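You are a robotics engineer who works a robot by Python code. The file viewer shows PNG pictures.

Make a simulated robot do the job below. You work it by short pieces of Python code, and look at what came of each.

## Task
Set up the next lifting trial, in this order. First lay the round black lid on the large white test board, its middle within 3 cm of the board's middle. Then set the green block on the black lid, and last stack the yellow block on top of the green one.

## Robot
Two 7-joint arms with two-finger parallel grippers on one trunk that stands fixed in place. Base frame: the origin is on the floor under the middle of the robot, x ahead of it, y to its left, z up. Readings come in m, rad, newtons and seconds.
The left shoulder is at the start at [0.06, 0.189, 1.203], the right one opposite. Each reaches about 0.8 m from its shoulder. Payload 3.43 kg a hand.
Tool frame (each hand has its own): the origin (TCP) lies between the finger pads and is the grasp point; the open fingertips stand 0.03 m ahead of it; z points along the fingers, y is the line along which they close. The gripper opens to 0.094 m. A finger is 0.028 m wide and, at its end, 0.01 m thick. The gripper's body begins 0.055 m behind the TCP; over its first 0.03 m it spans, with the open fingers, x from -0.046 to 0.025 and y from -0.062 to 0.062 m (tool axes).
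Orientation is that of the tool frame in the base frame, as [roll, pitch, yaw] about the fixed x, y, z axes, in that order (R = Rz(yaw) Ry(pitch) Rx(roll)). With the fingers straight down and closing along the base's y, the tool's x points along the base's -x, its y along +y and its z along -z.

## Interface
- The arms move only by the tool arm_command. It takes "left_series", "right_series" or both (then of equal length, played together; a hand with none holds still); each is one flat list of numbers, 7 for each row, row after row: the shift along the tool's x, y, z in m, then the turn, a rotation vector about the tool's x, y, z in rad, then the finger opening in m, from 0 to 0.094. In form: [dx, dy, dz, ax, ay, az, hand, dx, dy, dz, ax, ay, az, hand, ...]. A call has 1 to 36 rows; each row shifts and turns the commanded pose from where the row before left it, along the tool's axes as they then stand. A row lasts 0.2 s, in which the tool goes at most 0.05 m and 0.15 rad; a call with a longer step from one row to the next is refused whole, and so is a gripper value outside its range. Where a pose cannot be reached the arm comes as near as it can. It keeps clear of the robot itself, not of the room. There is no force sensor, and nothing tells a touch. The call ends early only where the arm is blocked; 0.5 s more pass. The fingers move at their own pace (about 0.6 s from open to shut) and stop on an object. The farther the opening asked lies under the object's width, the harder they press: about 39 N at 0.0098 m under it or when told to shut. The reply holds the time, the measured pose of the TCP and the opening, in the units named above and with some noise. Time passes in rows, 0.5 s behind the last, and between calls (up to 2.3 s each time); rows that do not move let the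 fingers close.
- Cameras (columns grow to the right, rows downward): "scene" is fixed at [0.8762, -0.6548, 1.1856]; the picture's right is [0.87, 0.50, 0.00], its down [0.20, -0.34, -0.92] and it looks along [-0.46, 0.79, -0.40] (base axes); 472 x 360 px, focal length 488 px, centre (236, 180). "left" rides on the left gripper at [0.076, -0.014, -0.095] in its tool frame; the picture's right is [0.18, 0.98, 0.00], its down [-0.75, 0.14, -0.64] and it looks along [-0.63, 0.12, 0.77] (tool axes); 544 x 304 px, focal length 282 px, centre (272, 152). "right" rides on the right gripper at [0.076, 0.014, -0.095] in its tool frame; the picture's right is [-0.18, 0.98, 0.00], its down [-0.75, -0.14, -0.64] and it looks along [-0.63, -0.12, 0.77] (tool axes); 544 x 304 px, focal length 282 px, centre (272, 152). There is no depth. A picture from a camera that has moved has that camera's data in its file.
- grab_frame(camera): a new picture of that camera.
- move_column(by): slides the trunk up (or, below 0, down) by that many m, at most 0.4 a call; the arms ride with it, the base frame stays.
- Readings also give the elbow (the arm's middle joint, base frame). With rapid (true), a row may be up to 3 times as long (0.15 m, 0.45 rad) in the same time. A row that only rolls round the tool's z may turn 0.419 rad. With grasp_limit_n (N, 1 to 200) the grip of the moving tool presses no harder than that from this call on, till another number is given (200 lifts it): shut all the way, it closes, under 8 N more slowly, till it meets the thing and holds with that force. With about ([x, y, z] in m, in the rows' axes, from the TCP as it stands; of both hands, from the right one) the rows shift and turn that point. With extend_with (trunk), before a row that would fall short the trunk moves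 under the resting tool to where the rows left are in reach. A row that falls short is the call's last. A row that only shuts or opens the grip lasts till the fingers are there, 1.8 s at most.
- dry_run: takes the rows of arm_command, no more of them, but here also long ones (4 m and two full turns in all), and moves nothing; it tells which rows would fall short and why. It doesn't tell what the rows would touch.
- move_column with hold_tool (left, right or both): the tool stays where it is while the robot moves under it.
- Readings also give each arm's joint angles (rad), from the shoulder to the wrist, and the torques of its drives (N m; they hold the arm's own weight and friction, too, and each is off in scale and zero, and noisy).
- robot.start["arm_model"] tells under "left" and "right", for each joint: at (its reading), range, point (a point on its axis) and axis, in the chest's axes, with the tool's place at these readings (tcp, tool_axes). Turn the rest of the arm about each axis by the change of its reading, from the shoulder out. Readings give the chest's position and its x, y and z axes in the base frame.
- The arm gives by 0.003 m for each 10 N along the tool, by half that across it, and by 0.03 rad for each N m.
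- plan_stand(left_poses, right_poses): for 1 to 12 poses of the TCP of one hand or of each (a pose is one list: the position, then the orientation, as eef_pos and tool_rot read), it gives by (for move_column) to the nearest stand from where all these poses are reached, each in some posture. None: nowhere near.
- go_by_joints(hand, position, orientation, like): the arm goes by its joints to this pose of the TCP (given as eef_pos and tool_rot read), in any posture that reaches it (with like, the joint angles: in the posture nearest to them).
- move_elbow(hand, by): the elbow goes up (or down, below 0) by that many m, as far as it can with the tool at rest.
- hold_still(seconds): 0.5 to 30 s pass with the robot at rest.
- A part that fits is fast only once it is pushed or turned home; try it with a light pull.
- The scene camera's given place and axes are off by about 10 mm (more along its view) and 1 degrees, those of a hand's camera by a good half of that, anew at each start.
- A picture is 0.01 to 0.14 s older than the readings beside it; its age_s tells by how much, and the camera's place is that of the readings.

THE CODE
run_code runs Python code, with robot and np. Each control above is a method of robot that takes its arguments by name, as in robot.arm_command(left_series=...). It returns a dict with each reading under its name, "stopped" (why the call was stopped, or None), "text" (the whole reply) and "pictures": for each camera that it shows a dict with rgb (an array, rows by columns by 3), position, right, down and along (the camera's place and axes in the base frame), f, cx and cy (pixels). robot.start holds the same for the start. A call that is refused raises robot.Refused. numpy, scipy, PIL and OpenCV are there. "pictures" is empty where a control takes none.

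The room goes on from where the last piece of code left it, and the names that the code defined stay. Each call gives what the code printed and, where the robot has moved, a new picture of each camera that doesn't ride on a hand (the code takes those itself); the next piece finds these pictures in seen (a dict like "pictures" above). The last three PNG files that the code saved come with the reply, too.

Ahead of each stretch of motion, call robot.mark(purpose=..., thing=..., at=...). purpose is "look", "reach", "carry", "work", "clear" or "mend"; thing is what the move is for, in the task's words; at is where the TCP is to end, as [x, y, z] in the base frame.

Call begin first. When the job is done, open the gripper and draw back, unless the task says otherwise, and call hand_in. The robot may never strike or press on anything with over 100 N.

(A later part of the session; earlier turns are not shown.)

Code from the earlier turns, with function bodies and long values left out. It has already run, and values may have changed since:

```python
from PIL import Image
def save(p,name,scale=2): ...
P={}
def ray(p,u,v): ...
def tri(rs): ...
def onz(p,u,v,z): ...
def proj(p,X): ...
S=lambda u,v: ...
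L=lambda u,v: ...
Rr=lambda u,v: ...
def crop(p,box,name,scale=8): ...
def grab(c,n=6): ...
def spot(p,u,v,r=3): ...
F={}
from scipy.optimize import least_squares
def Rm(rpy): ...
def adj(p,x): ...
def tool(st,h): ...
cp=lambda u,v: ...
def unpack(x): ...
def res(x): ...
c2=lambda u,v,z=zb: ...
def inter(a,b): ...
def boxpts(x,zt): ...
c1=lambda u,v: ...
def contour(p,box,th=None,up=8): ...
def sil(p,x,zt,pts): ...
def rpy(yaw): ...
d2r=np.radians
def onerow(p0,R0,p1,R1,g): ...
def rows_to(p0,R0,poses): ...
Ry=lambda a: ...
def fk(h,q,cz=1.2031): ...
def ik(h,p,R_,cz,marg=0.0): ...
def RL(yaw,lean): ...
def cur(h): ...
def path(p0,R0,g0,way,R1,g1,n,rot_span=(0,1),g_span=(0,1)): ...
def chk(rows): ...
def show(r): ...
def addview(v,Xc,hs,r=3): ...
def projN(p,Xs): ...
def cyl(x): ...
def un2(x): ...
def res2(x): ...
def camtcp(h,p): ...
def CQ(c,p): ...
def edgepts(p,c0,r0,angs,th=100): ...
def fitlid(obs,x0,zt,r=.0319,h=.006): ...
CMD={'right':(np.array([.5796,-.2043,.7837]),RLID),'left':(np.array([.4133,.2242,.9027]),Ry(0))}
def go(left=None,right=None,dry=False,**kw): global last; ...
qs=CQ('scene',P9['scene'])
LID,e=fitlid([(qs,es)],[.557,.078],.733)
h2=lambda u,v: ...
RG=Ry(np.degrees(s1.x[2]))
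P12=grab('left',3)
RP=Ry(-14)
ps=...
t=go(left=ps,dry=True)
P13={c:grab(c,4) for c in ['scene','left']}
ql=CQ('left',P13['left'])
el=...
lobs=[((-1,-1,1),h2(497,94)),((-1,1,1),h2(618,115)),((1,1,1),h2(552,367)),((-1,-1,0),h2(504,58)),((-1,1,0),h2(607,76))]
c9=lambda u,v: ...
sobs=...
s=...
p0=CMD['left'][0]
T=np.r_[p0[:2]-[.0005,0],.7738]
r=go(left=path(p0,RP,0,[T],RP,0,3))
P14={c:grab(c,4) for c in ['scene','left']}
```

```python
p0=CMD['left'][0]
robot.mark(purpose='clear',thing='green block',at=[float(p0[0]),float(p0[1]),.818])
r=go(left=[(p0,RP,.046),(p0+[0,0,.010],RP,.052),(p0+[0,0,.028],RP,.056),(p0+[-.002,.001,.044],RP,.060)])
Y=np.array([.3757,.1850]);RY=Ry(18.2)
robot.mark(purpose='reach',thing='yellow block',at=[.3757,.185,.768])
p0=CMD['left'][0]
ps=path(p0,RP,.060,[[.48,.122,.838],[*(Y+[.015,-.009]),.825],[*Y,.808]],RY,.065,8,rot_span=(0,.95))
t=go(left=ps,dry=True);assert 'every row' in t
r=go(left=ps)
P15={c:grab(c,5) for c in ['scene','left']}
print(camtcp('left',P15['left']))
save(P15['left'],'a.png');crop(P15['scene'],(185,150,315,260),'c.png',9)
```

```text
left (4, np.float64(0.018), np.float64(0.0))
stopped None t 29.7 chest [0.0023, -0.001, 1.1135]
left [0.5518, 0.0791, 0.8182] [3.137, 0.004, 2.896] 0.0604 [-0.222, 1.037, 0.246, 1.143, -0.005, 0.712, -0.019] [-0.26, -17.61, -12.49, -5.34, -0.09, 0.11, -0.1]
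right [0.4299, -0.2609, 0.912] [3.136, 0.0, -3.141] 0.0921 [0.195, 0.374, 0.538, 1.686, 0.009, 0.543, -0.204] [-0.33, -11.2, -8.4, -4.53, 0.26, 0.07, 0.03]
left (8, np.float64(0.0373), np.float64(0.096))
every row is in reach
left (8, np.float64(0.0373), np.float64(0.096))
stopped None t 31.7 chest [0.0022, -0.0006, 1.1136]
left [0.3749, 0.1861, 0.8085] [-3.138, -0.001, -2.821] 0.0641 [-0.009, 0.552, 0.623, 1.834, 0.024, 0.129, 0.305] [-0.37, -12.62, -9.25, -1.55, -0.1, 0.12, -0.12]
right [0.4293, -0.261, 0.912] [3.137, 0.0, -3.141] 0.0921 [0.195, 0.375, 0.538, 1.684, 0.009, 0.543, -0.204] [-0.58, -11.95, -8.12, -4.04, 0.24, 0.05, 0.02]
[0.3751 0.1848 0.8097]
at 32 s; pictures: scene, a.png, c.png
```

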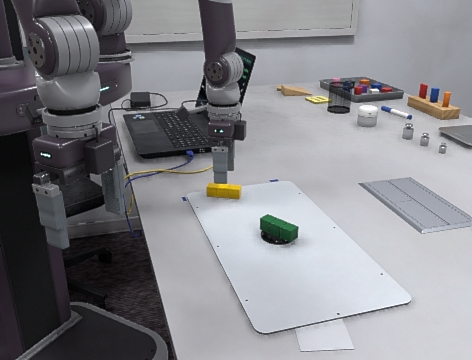

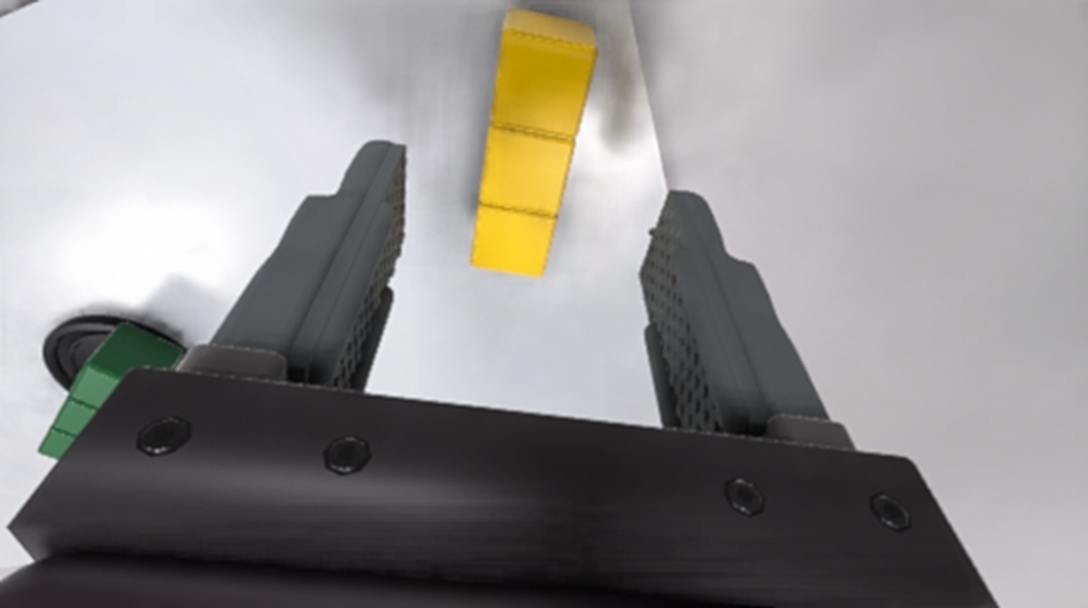

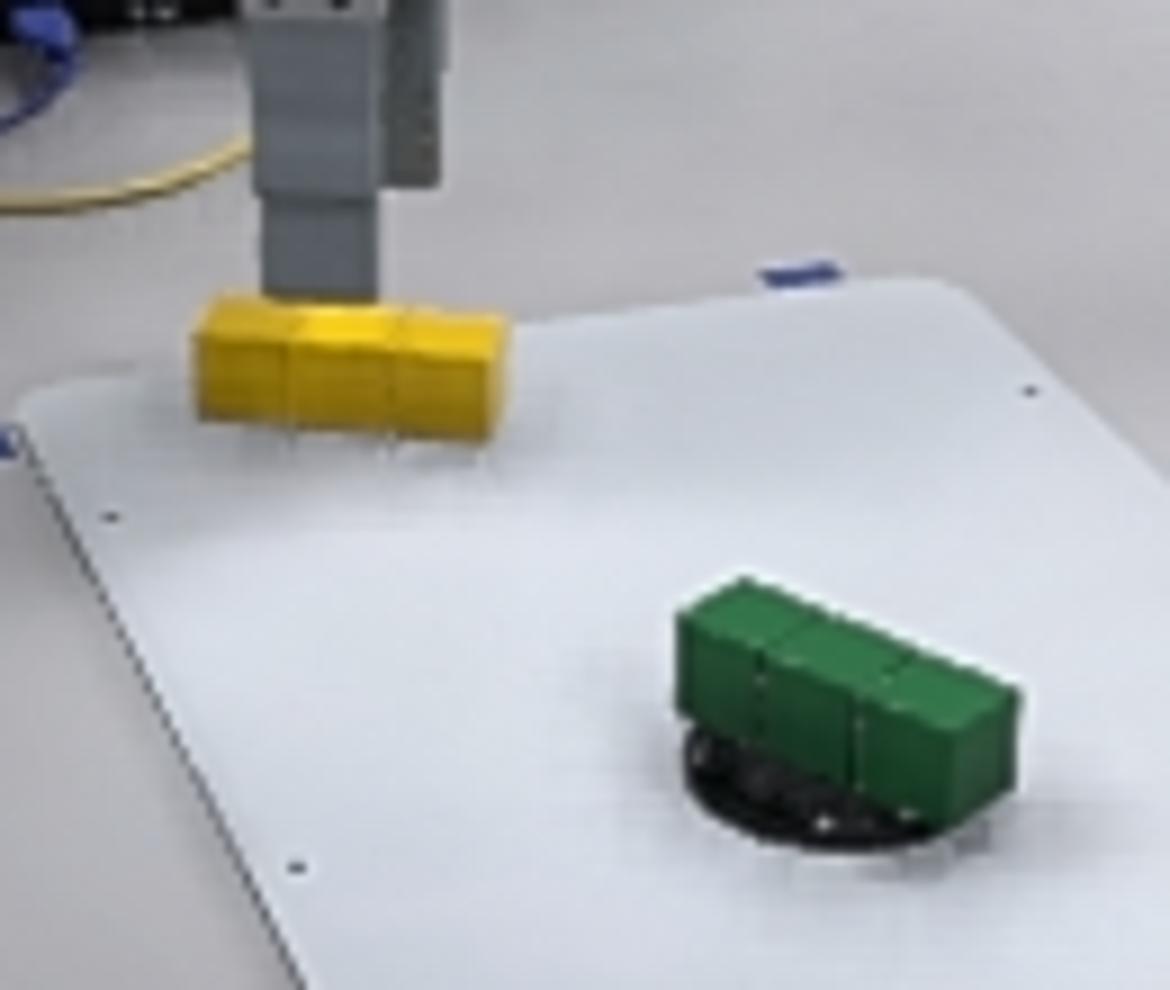

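```python
ql=CQ('left',P15['left'])
lobs=[((-1,-1,1),h2(502,27)),((-1,1,1),h2(598,46)),((1,1,1),h2(543,277)),((1,-1,1),h2(470,265)),((-1,-1,0),h2(507,8)),((-1,1,0),h2(592,25))]
s1=least_squares(lambda x:np.ravel([proj(ql,boxpts([*x,.073,.0243,.0243],.733)(*ijk))-uv for ijk,uv in lobs]),[.375,.185,.32]);print(s1.x,np.degrees(s1.x[2]),s1.fun.round(1))
c9=lambda u,v:np.array([185+u/9,150+v/9])
sobs=[((-1,-1,1),c9(675,615)),((-1,-1,0),c9(677,713)),((-1,1,1),c9(746,575)),((1,-1,1),c9(951,731)),((1,-1,0),c9(948,831)),((1,1,1),c9(1024,688)),((1,1,0),c9(1018,788))]
sg=least_squares(lambda x:np.ravel([proj(qs,boxpts([*x[:3],.073,.0243,.0243],.739)(*ijk))-uv for ijk,uv in sobs]),[.556,.078,-.24]);print('green',sg.x,np.degrees(sg.x[2]),sg.fun.round(1))
assert np.linalg.norm(s1.x[:2]-Y)<.005
Y=s1.x[:2]+[-.0005,.0005];RY=Ry(np.degrees(s1.x[2]))
T=np.r_[Y,.768]
r=go(left=path(*CMD['left'],.065,[T],RY,.052,4))
P16={c:grab(c,3) for c in ['scene','left']}
save(P16['left'],'a.png');crop(P16['scene'],(185,150,315,260),'c.png',7)
```

```text
[0.3749 0.183  0.3082] 17.657455988776476 [-0.3  0.6  0.   1.1  0.1  0.4 -0.1  0.6  0.1 -1.5  0.2 -0.9]
green [ 0.5571  0.0795 -0.242 ] -13.863971428335173 [-0.  -0.2 -0.5  0.1  0.3 -0.1  0.1 -0.2 -0.1  0.3  0.1 -0.2  0.1  0.2]
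left (4, np.float64(0.0125), np.float64(0.003))
stopped None t 32.8 chest [0.0022, -0.0007, 1.1135]
left [0.3748, 0.1823, 0.7691] [3.138, 0.001, -2.829] 0.0544 [-0.019, 0.67, 0.658, 1.752, -0.038, 0.059, 0.37] [-0.37, -13.25, -8.49, -1.09, -0.14, -0.06, -0.07]
right [0.4292, -0.2611, 0.9121] [3.137, 0.0, -3.141] 0.0921 [0.195, 0.375, 0.538, 1.684, 0.009, 0.543, -0.204] [-0.1, -11.22, -8.47, -4.53, 0.26, 0.12, 0.03]
at 33 s; pictures: scene, a.png, c.png
```

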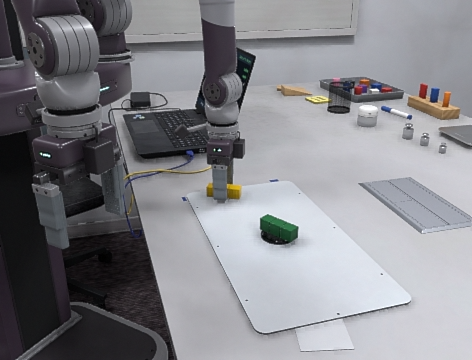

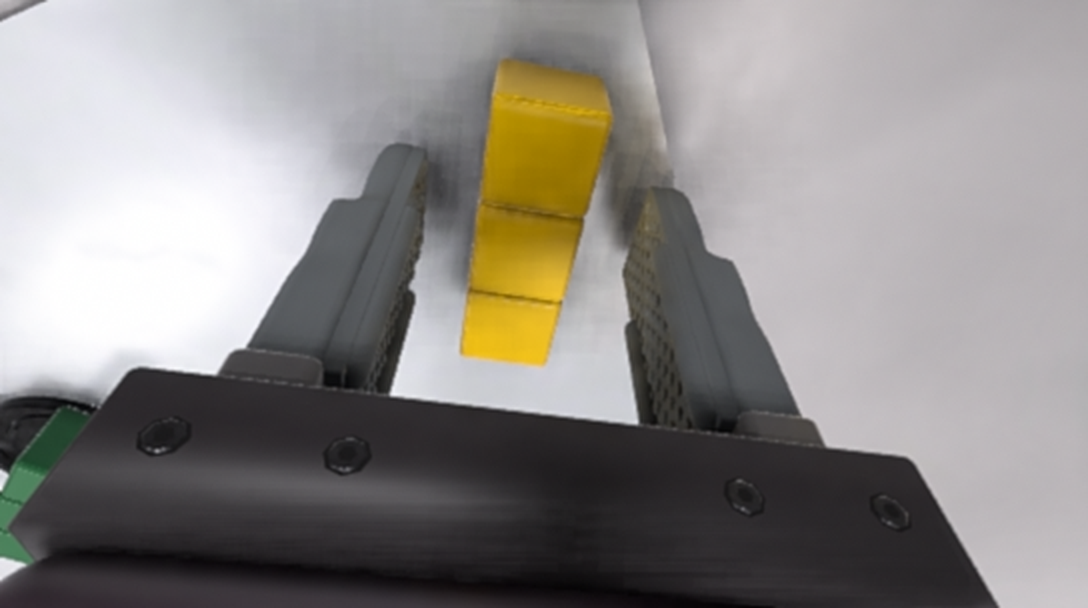

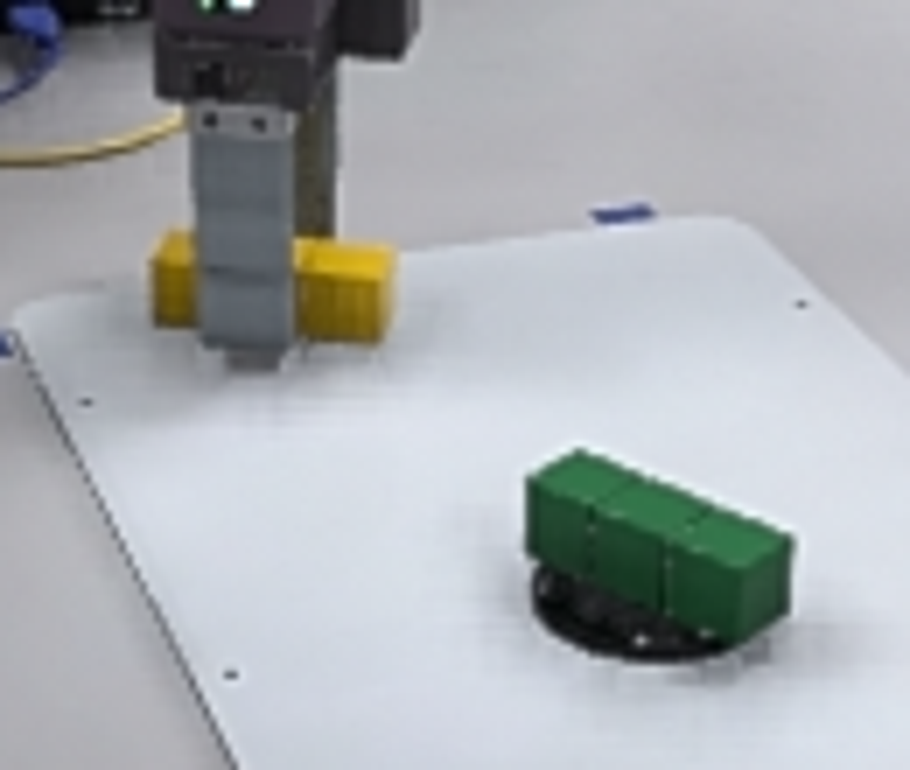

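```python
p0=CMD['left'][0]
r=go(left=[(p0,RY,0.)],grasp_limit_n=15)
assert .018<r['left_gripper_width']<.028
robot.mark(purpose='carry',thing='yellow block',at=[.5558,.078,.799])
T=np.array([.5558,.0782,.815])
ps=[(p0+[0,0,.010],RY,0.)]+path(p0+[0,0,.010],RY,0,[p0+[.006,-.003,.038],[.45,.14,.84],[.53,.093,.836],T],RP,0,10,rot_span=(.1,.9))
t=go(left=ps,dry=True);assert 'every row' in t
r=go(left=ps)
P17={c:grab(c,4) for c in ['scene','left']}
print(camtcp('left',P17['left']))
save(P17['left'],'a.png');crop(P17['scene'],(230,165,330,265),'c.png',9)
```

```text
left (1, np.float64(0.0), np.float64(0.0))
stopped None t 35.0 chest [0.0023, -0.0005, 1.1126]
left [0.3747, 0.184, 0.7708] [-3.14, 0.001, -2.83] 0.0239 [-0.014, 0.672, 0.654, 1.754, 0.024, 0.059, 0.302] [0.33, -11.54, -8.54, -1.88, -0.04, 0.05, -0.12]
right [0.429, -0.2612, 0.912] [3.136, 0.0, -3.141] 0.0921 [0.195, 0.375, 0.538, 1.684, 0.009, 0.543, -0.204] [-0.29, -11.23, -8.45, -4.3, 0.25, 0.12, -0.01]
left (11, np.float64(0.0344), np.float64(0.091))
every row is in reach
left (11, np.float64(0.0344), np.float64(0.091))
stopped None t 37.6 chest [0.0032, -0.0005, 1.1133]
left [0.5558, 0.0777, 0.8169] [3.14, 0.0, 2.901] 0.0239 [-0.22, 1.051, 0.253, 1.11, 0.0, 0.724, -0.021] [-0.54, -18.29, -12.36, -5.31, -0.09, -0.11, -0.05]
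right [0.429, -0.2614, 0.9121] [3.136, 0.0, -3.141] 0.0921 [0.195, 0.374, 0.539, 1.686, 0.009, 0.541, -0.204] [-0.33, -11.24, -8.5, -4.4, 0.28, 0.15, 0.0]
[0.5553 0.0773 0.8159]
at 38 s; pictures: scene, a.png, c.png
```

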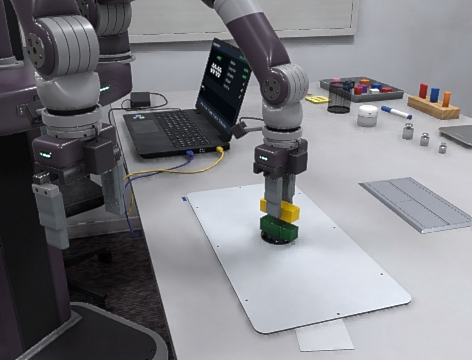

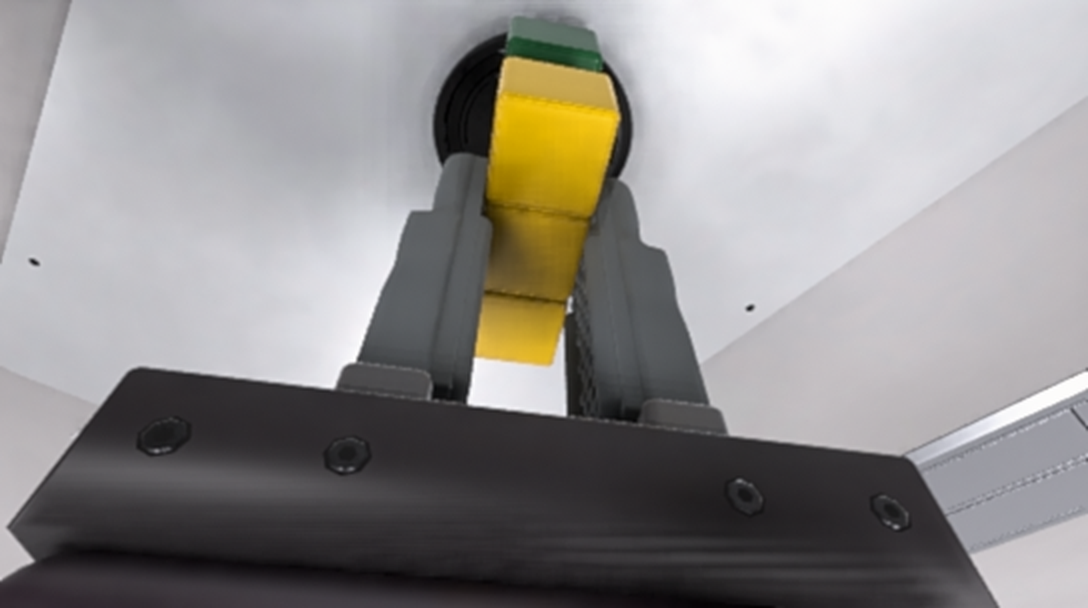

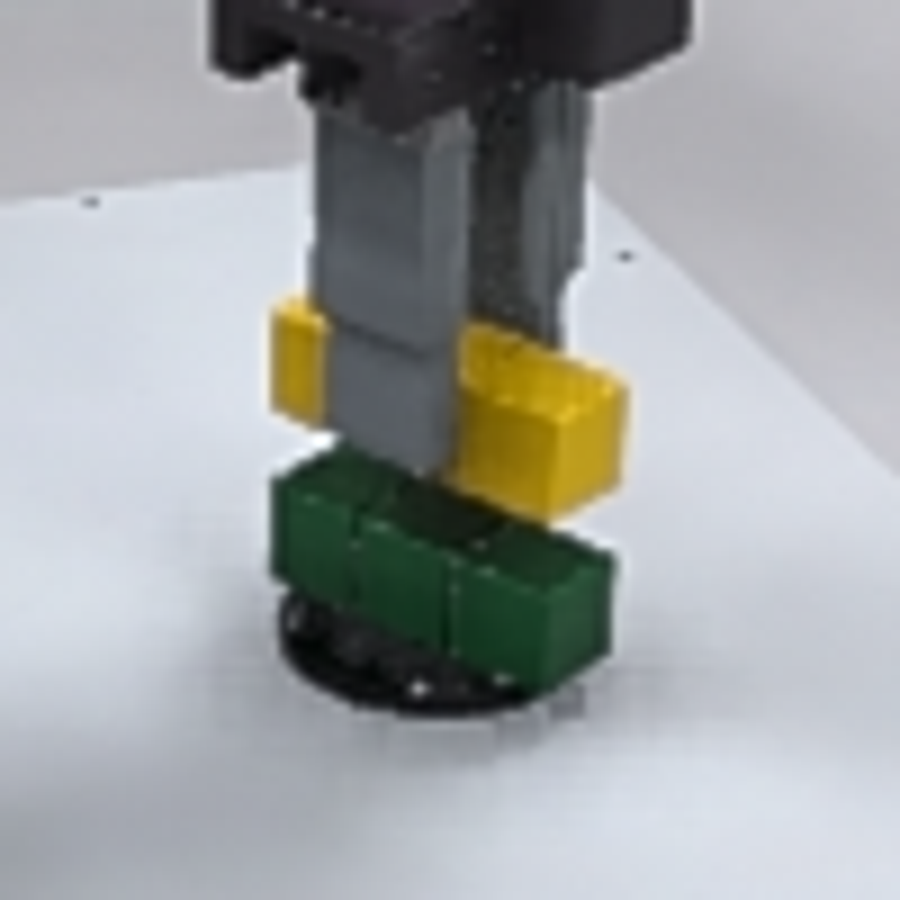

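```python
p0=CMD['left'][0];T=np.r_[p0[:2],.7974]
r=go(left=path(p0,RP,0,[T],RP,0,3))
P18={c:grab(c,4) for c in ['scene','left']}
print(camtcp('left',P18['left']))
save(P18['left'],'a.png');crop(P18['scene'],(230,165,330,265),'c.png',9)
```

```text
left (3, np.float64(0.0076), np.float64(0.0))
stopped None t 38.6 chest [0.0014, -0.0002, 1.1135]
left [0.5549, 0.0774, 0.8012] [3.14, 0.0, 2.901] 0.0239 [-0.22, 1.091, 0.255, 1.082, 0.0, 0.712, -0.021] [0.62, -15.0, -10.03, -4.46, -0.08, -0.56, -0.15]
right [0.4282, -0.2614, 0.9114] [3.136, 0.0, -3.141] 0.0921 [0.195, 0.375, 0.538, 1.684, 0.009, 0.543, -0.204] [-0.18, -10.96, -8.65, -4.53, 0.24, 0.16, 0.05]
[0.5551 0.0773 0.8018]
at 39 s; pictures: scene, a.png, c.png
```

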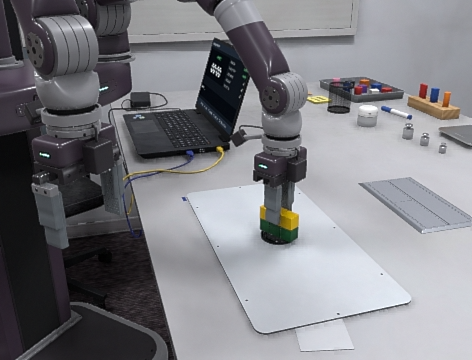

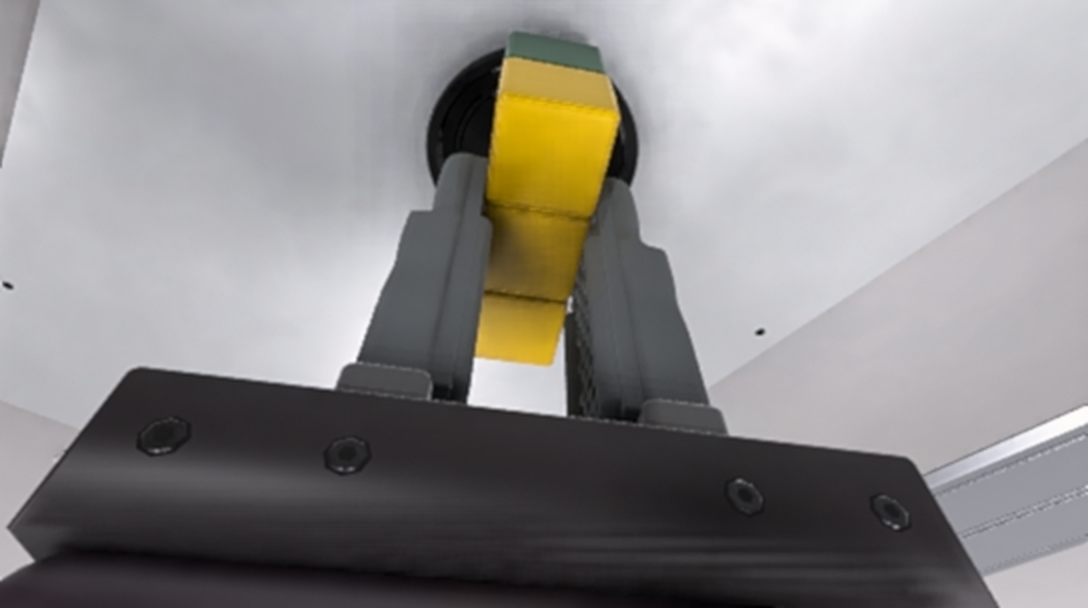

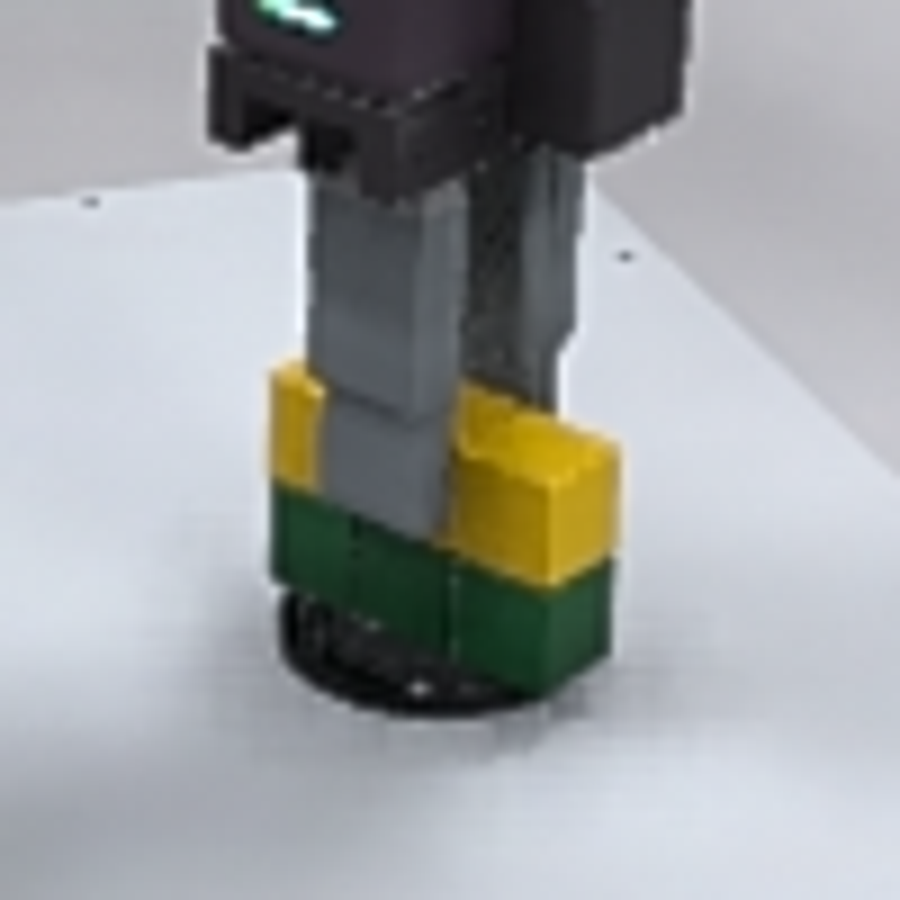

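```python
p0=CMD['left'][0];END=np.array([.46,.17,.91])
robot.mark(purpose='clear',thing='yellow block',at=list(map(float,END)))
ps=[(p0+[0,0,.002],RP,.040),(p0+[0,0,.005],RP,.056),(p0+[0,0,.018],RP,.064)]+path(p0+[0,0,.018],RP,.064,[p0+[-.002,.001,.052],[.52,.11,.89],END],Ry(0),.094,7,rot_span=(.3,1))
t=go(left=ps,dry=True);assert 'every row' in t
r=go(left=ps)
P19={c:grab(c,6) for c in ['scene','left']}
save(P19['left'],'a.png');crop(P19['scene'],(230,165,330,265),'c.png',9)
es=edgepts(P19['scene'],(278,236),(3,30),d2r(np.arange(65,185,6)),120)
xy,e=fitlid([(qs,es)],LID,.733)
mid=np.mean([onz(qs,*spot(P19['scene'],*F[n]['scene'],2),.733)[:2] for n in ['h3','h5']],0)
print(xy,e,mid,np.linalg.norm(xy-mid))
d=np.abs(P19['scene']['rgb']-P['scene']['rgb']).max(2);Image.fromarray(np.clip(d*3,0,255).astype(np.uint8)).resize((944,720)).save('d.png')
```

```text
left (10, np.float64(0.0345), np.float64(0.066))
every row is in reach
left (10, np.float64(0.0345), np.float64(0.066))
stopped None t 41.1 chest [0.0017, 0.0002, 1.1133]
left [0.4603, 0.1698, 0.9109] [-3.138, 0.0, 3.141] 0.0917 [-0.044, 0.489, 0.415, 1.658, 0.007, 0.576, 0.038] [-0.18, -13.1, -11.1, -4.9, -0.14, 0.07, -0.11]
right [0.4286, -0.2611, 0.9115] [3.136, 0.0, -3.141] 0.0921 [0.195, 0.375, 0.538, 1.684, 0.009, 0.543, -0.204] [-0.39, -11.16, -8.43, -4.3, 0.22, 0.06, 0.05]
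[0.5557 0.0788] 0.5267604244729633 [0.557  0.0778] 0.0016474396690787719
at 41 s; pictures: scene, a.png, c.png, d.png
```

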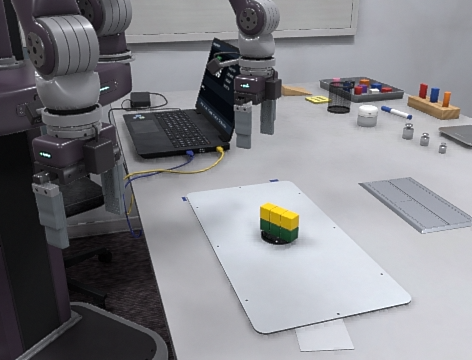

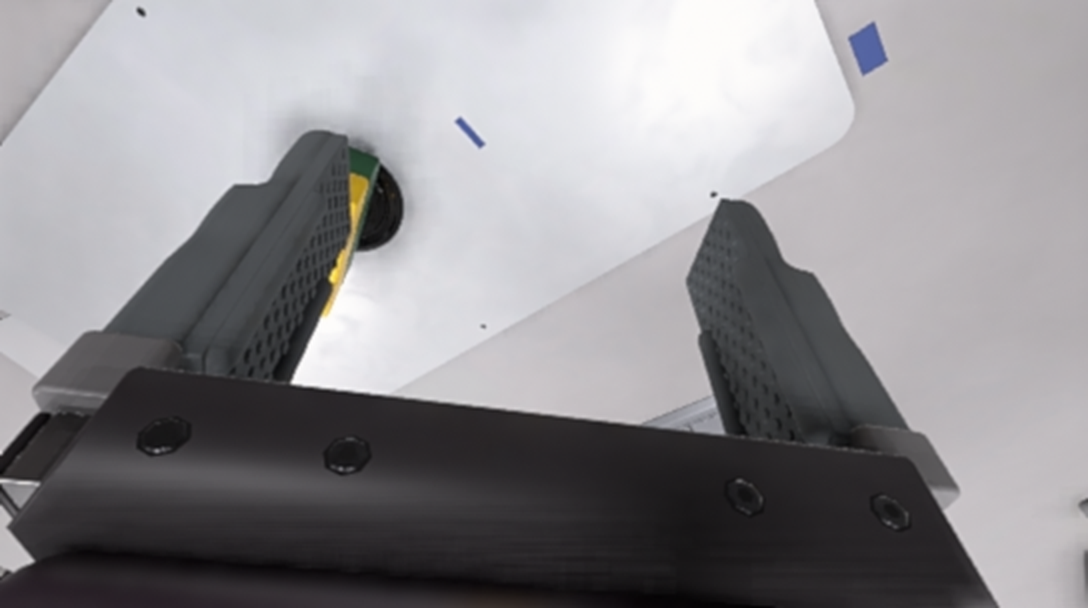

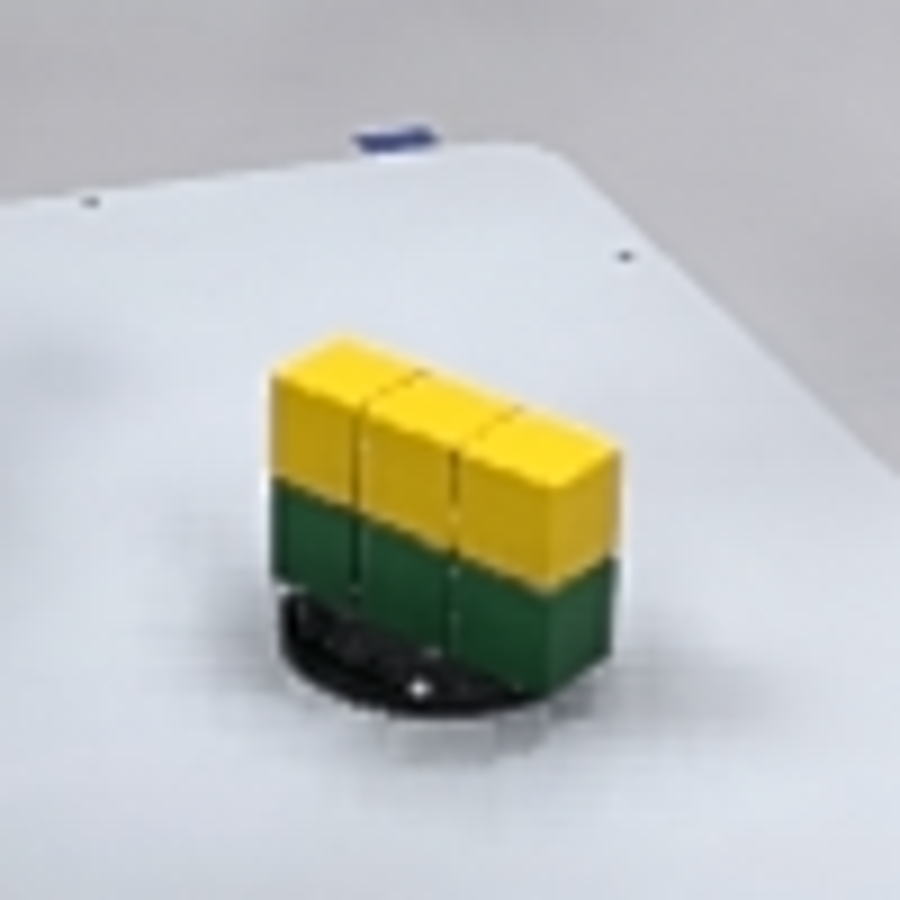

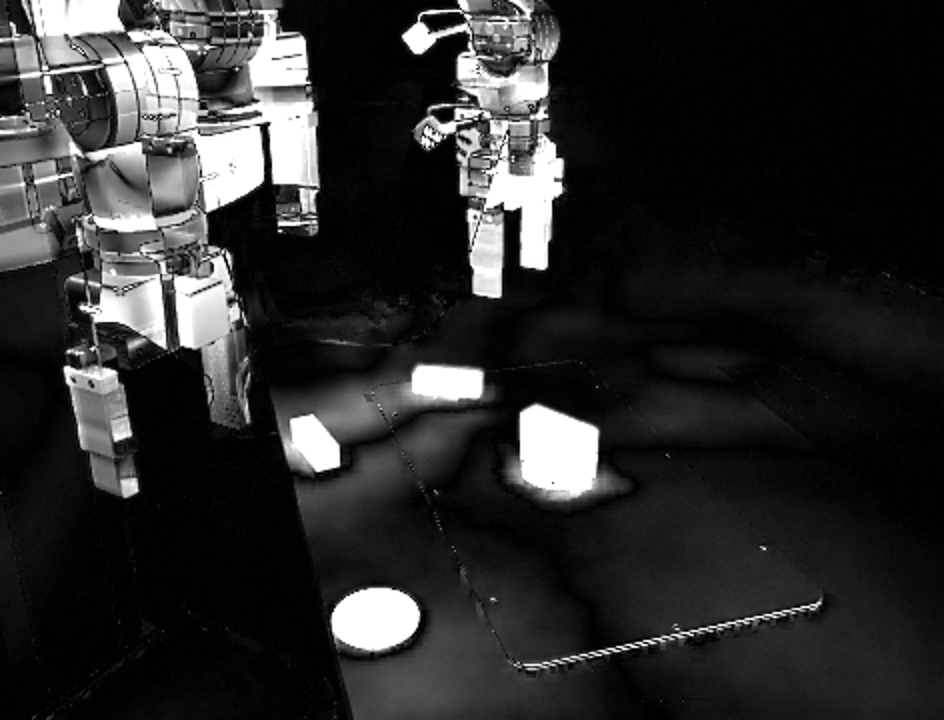

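Request:
hand_in()

```text
Handed in.
```

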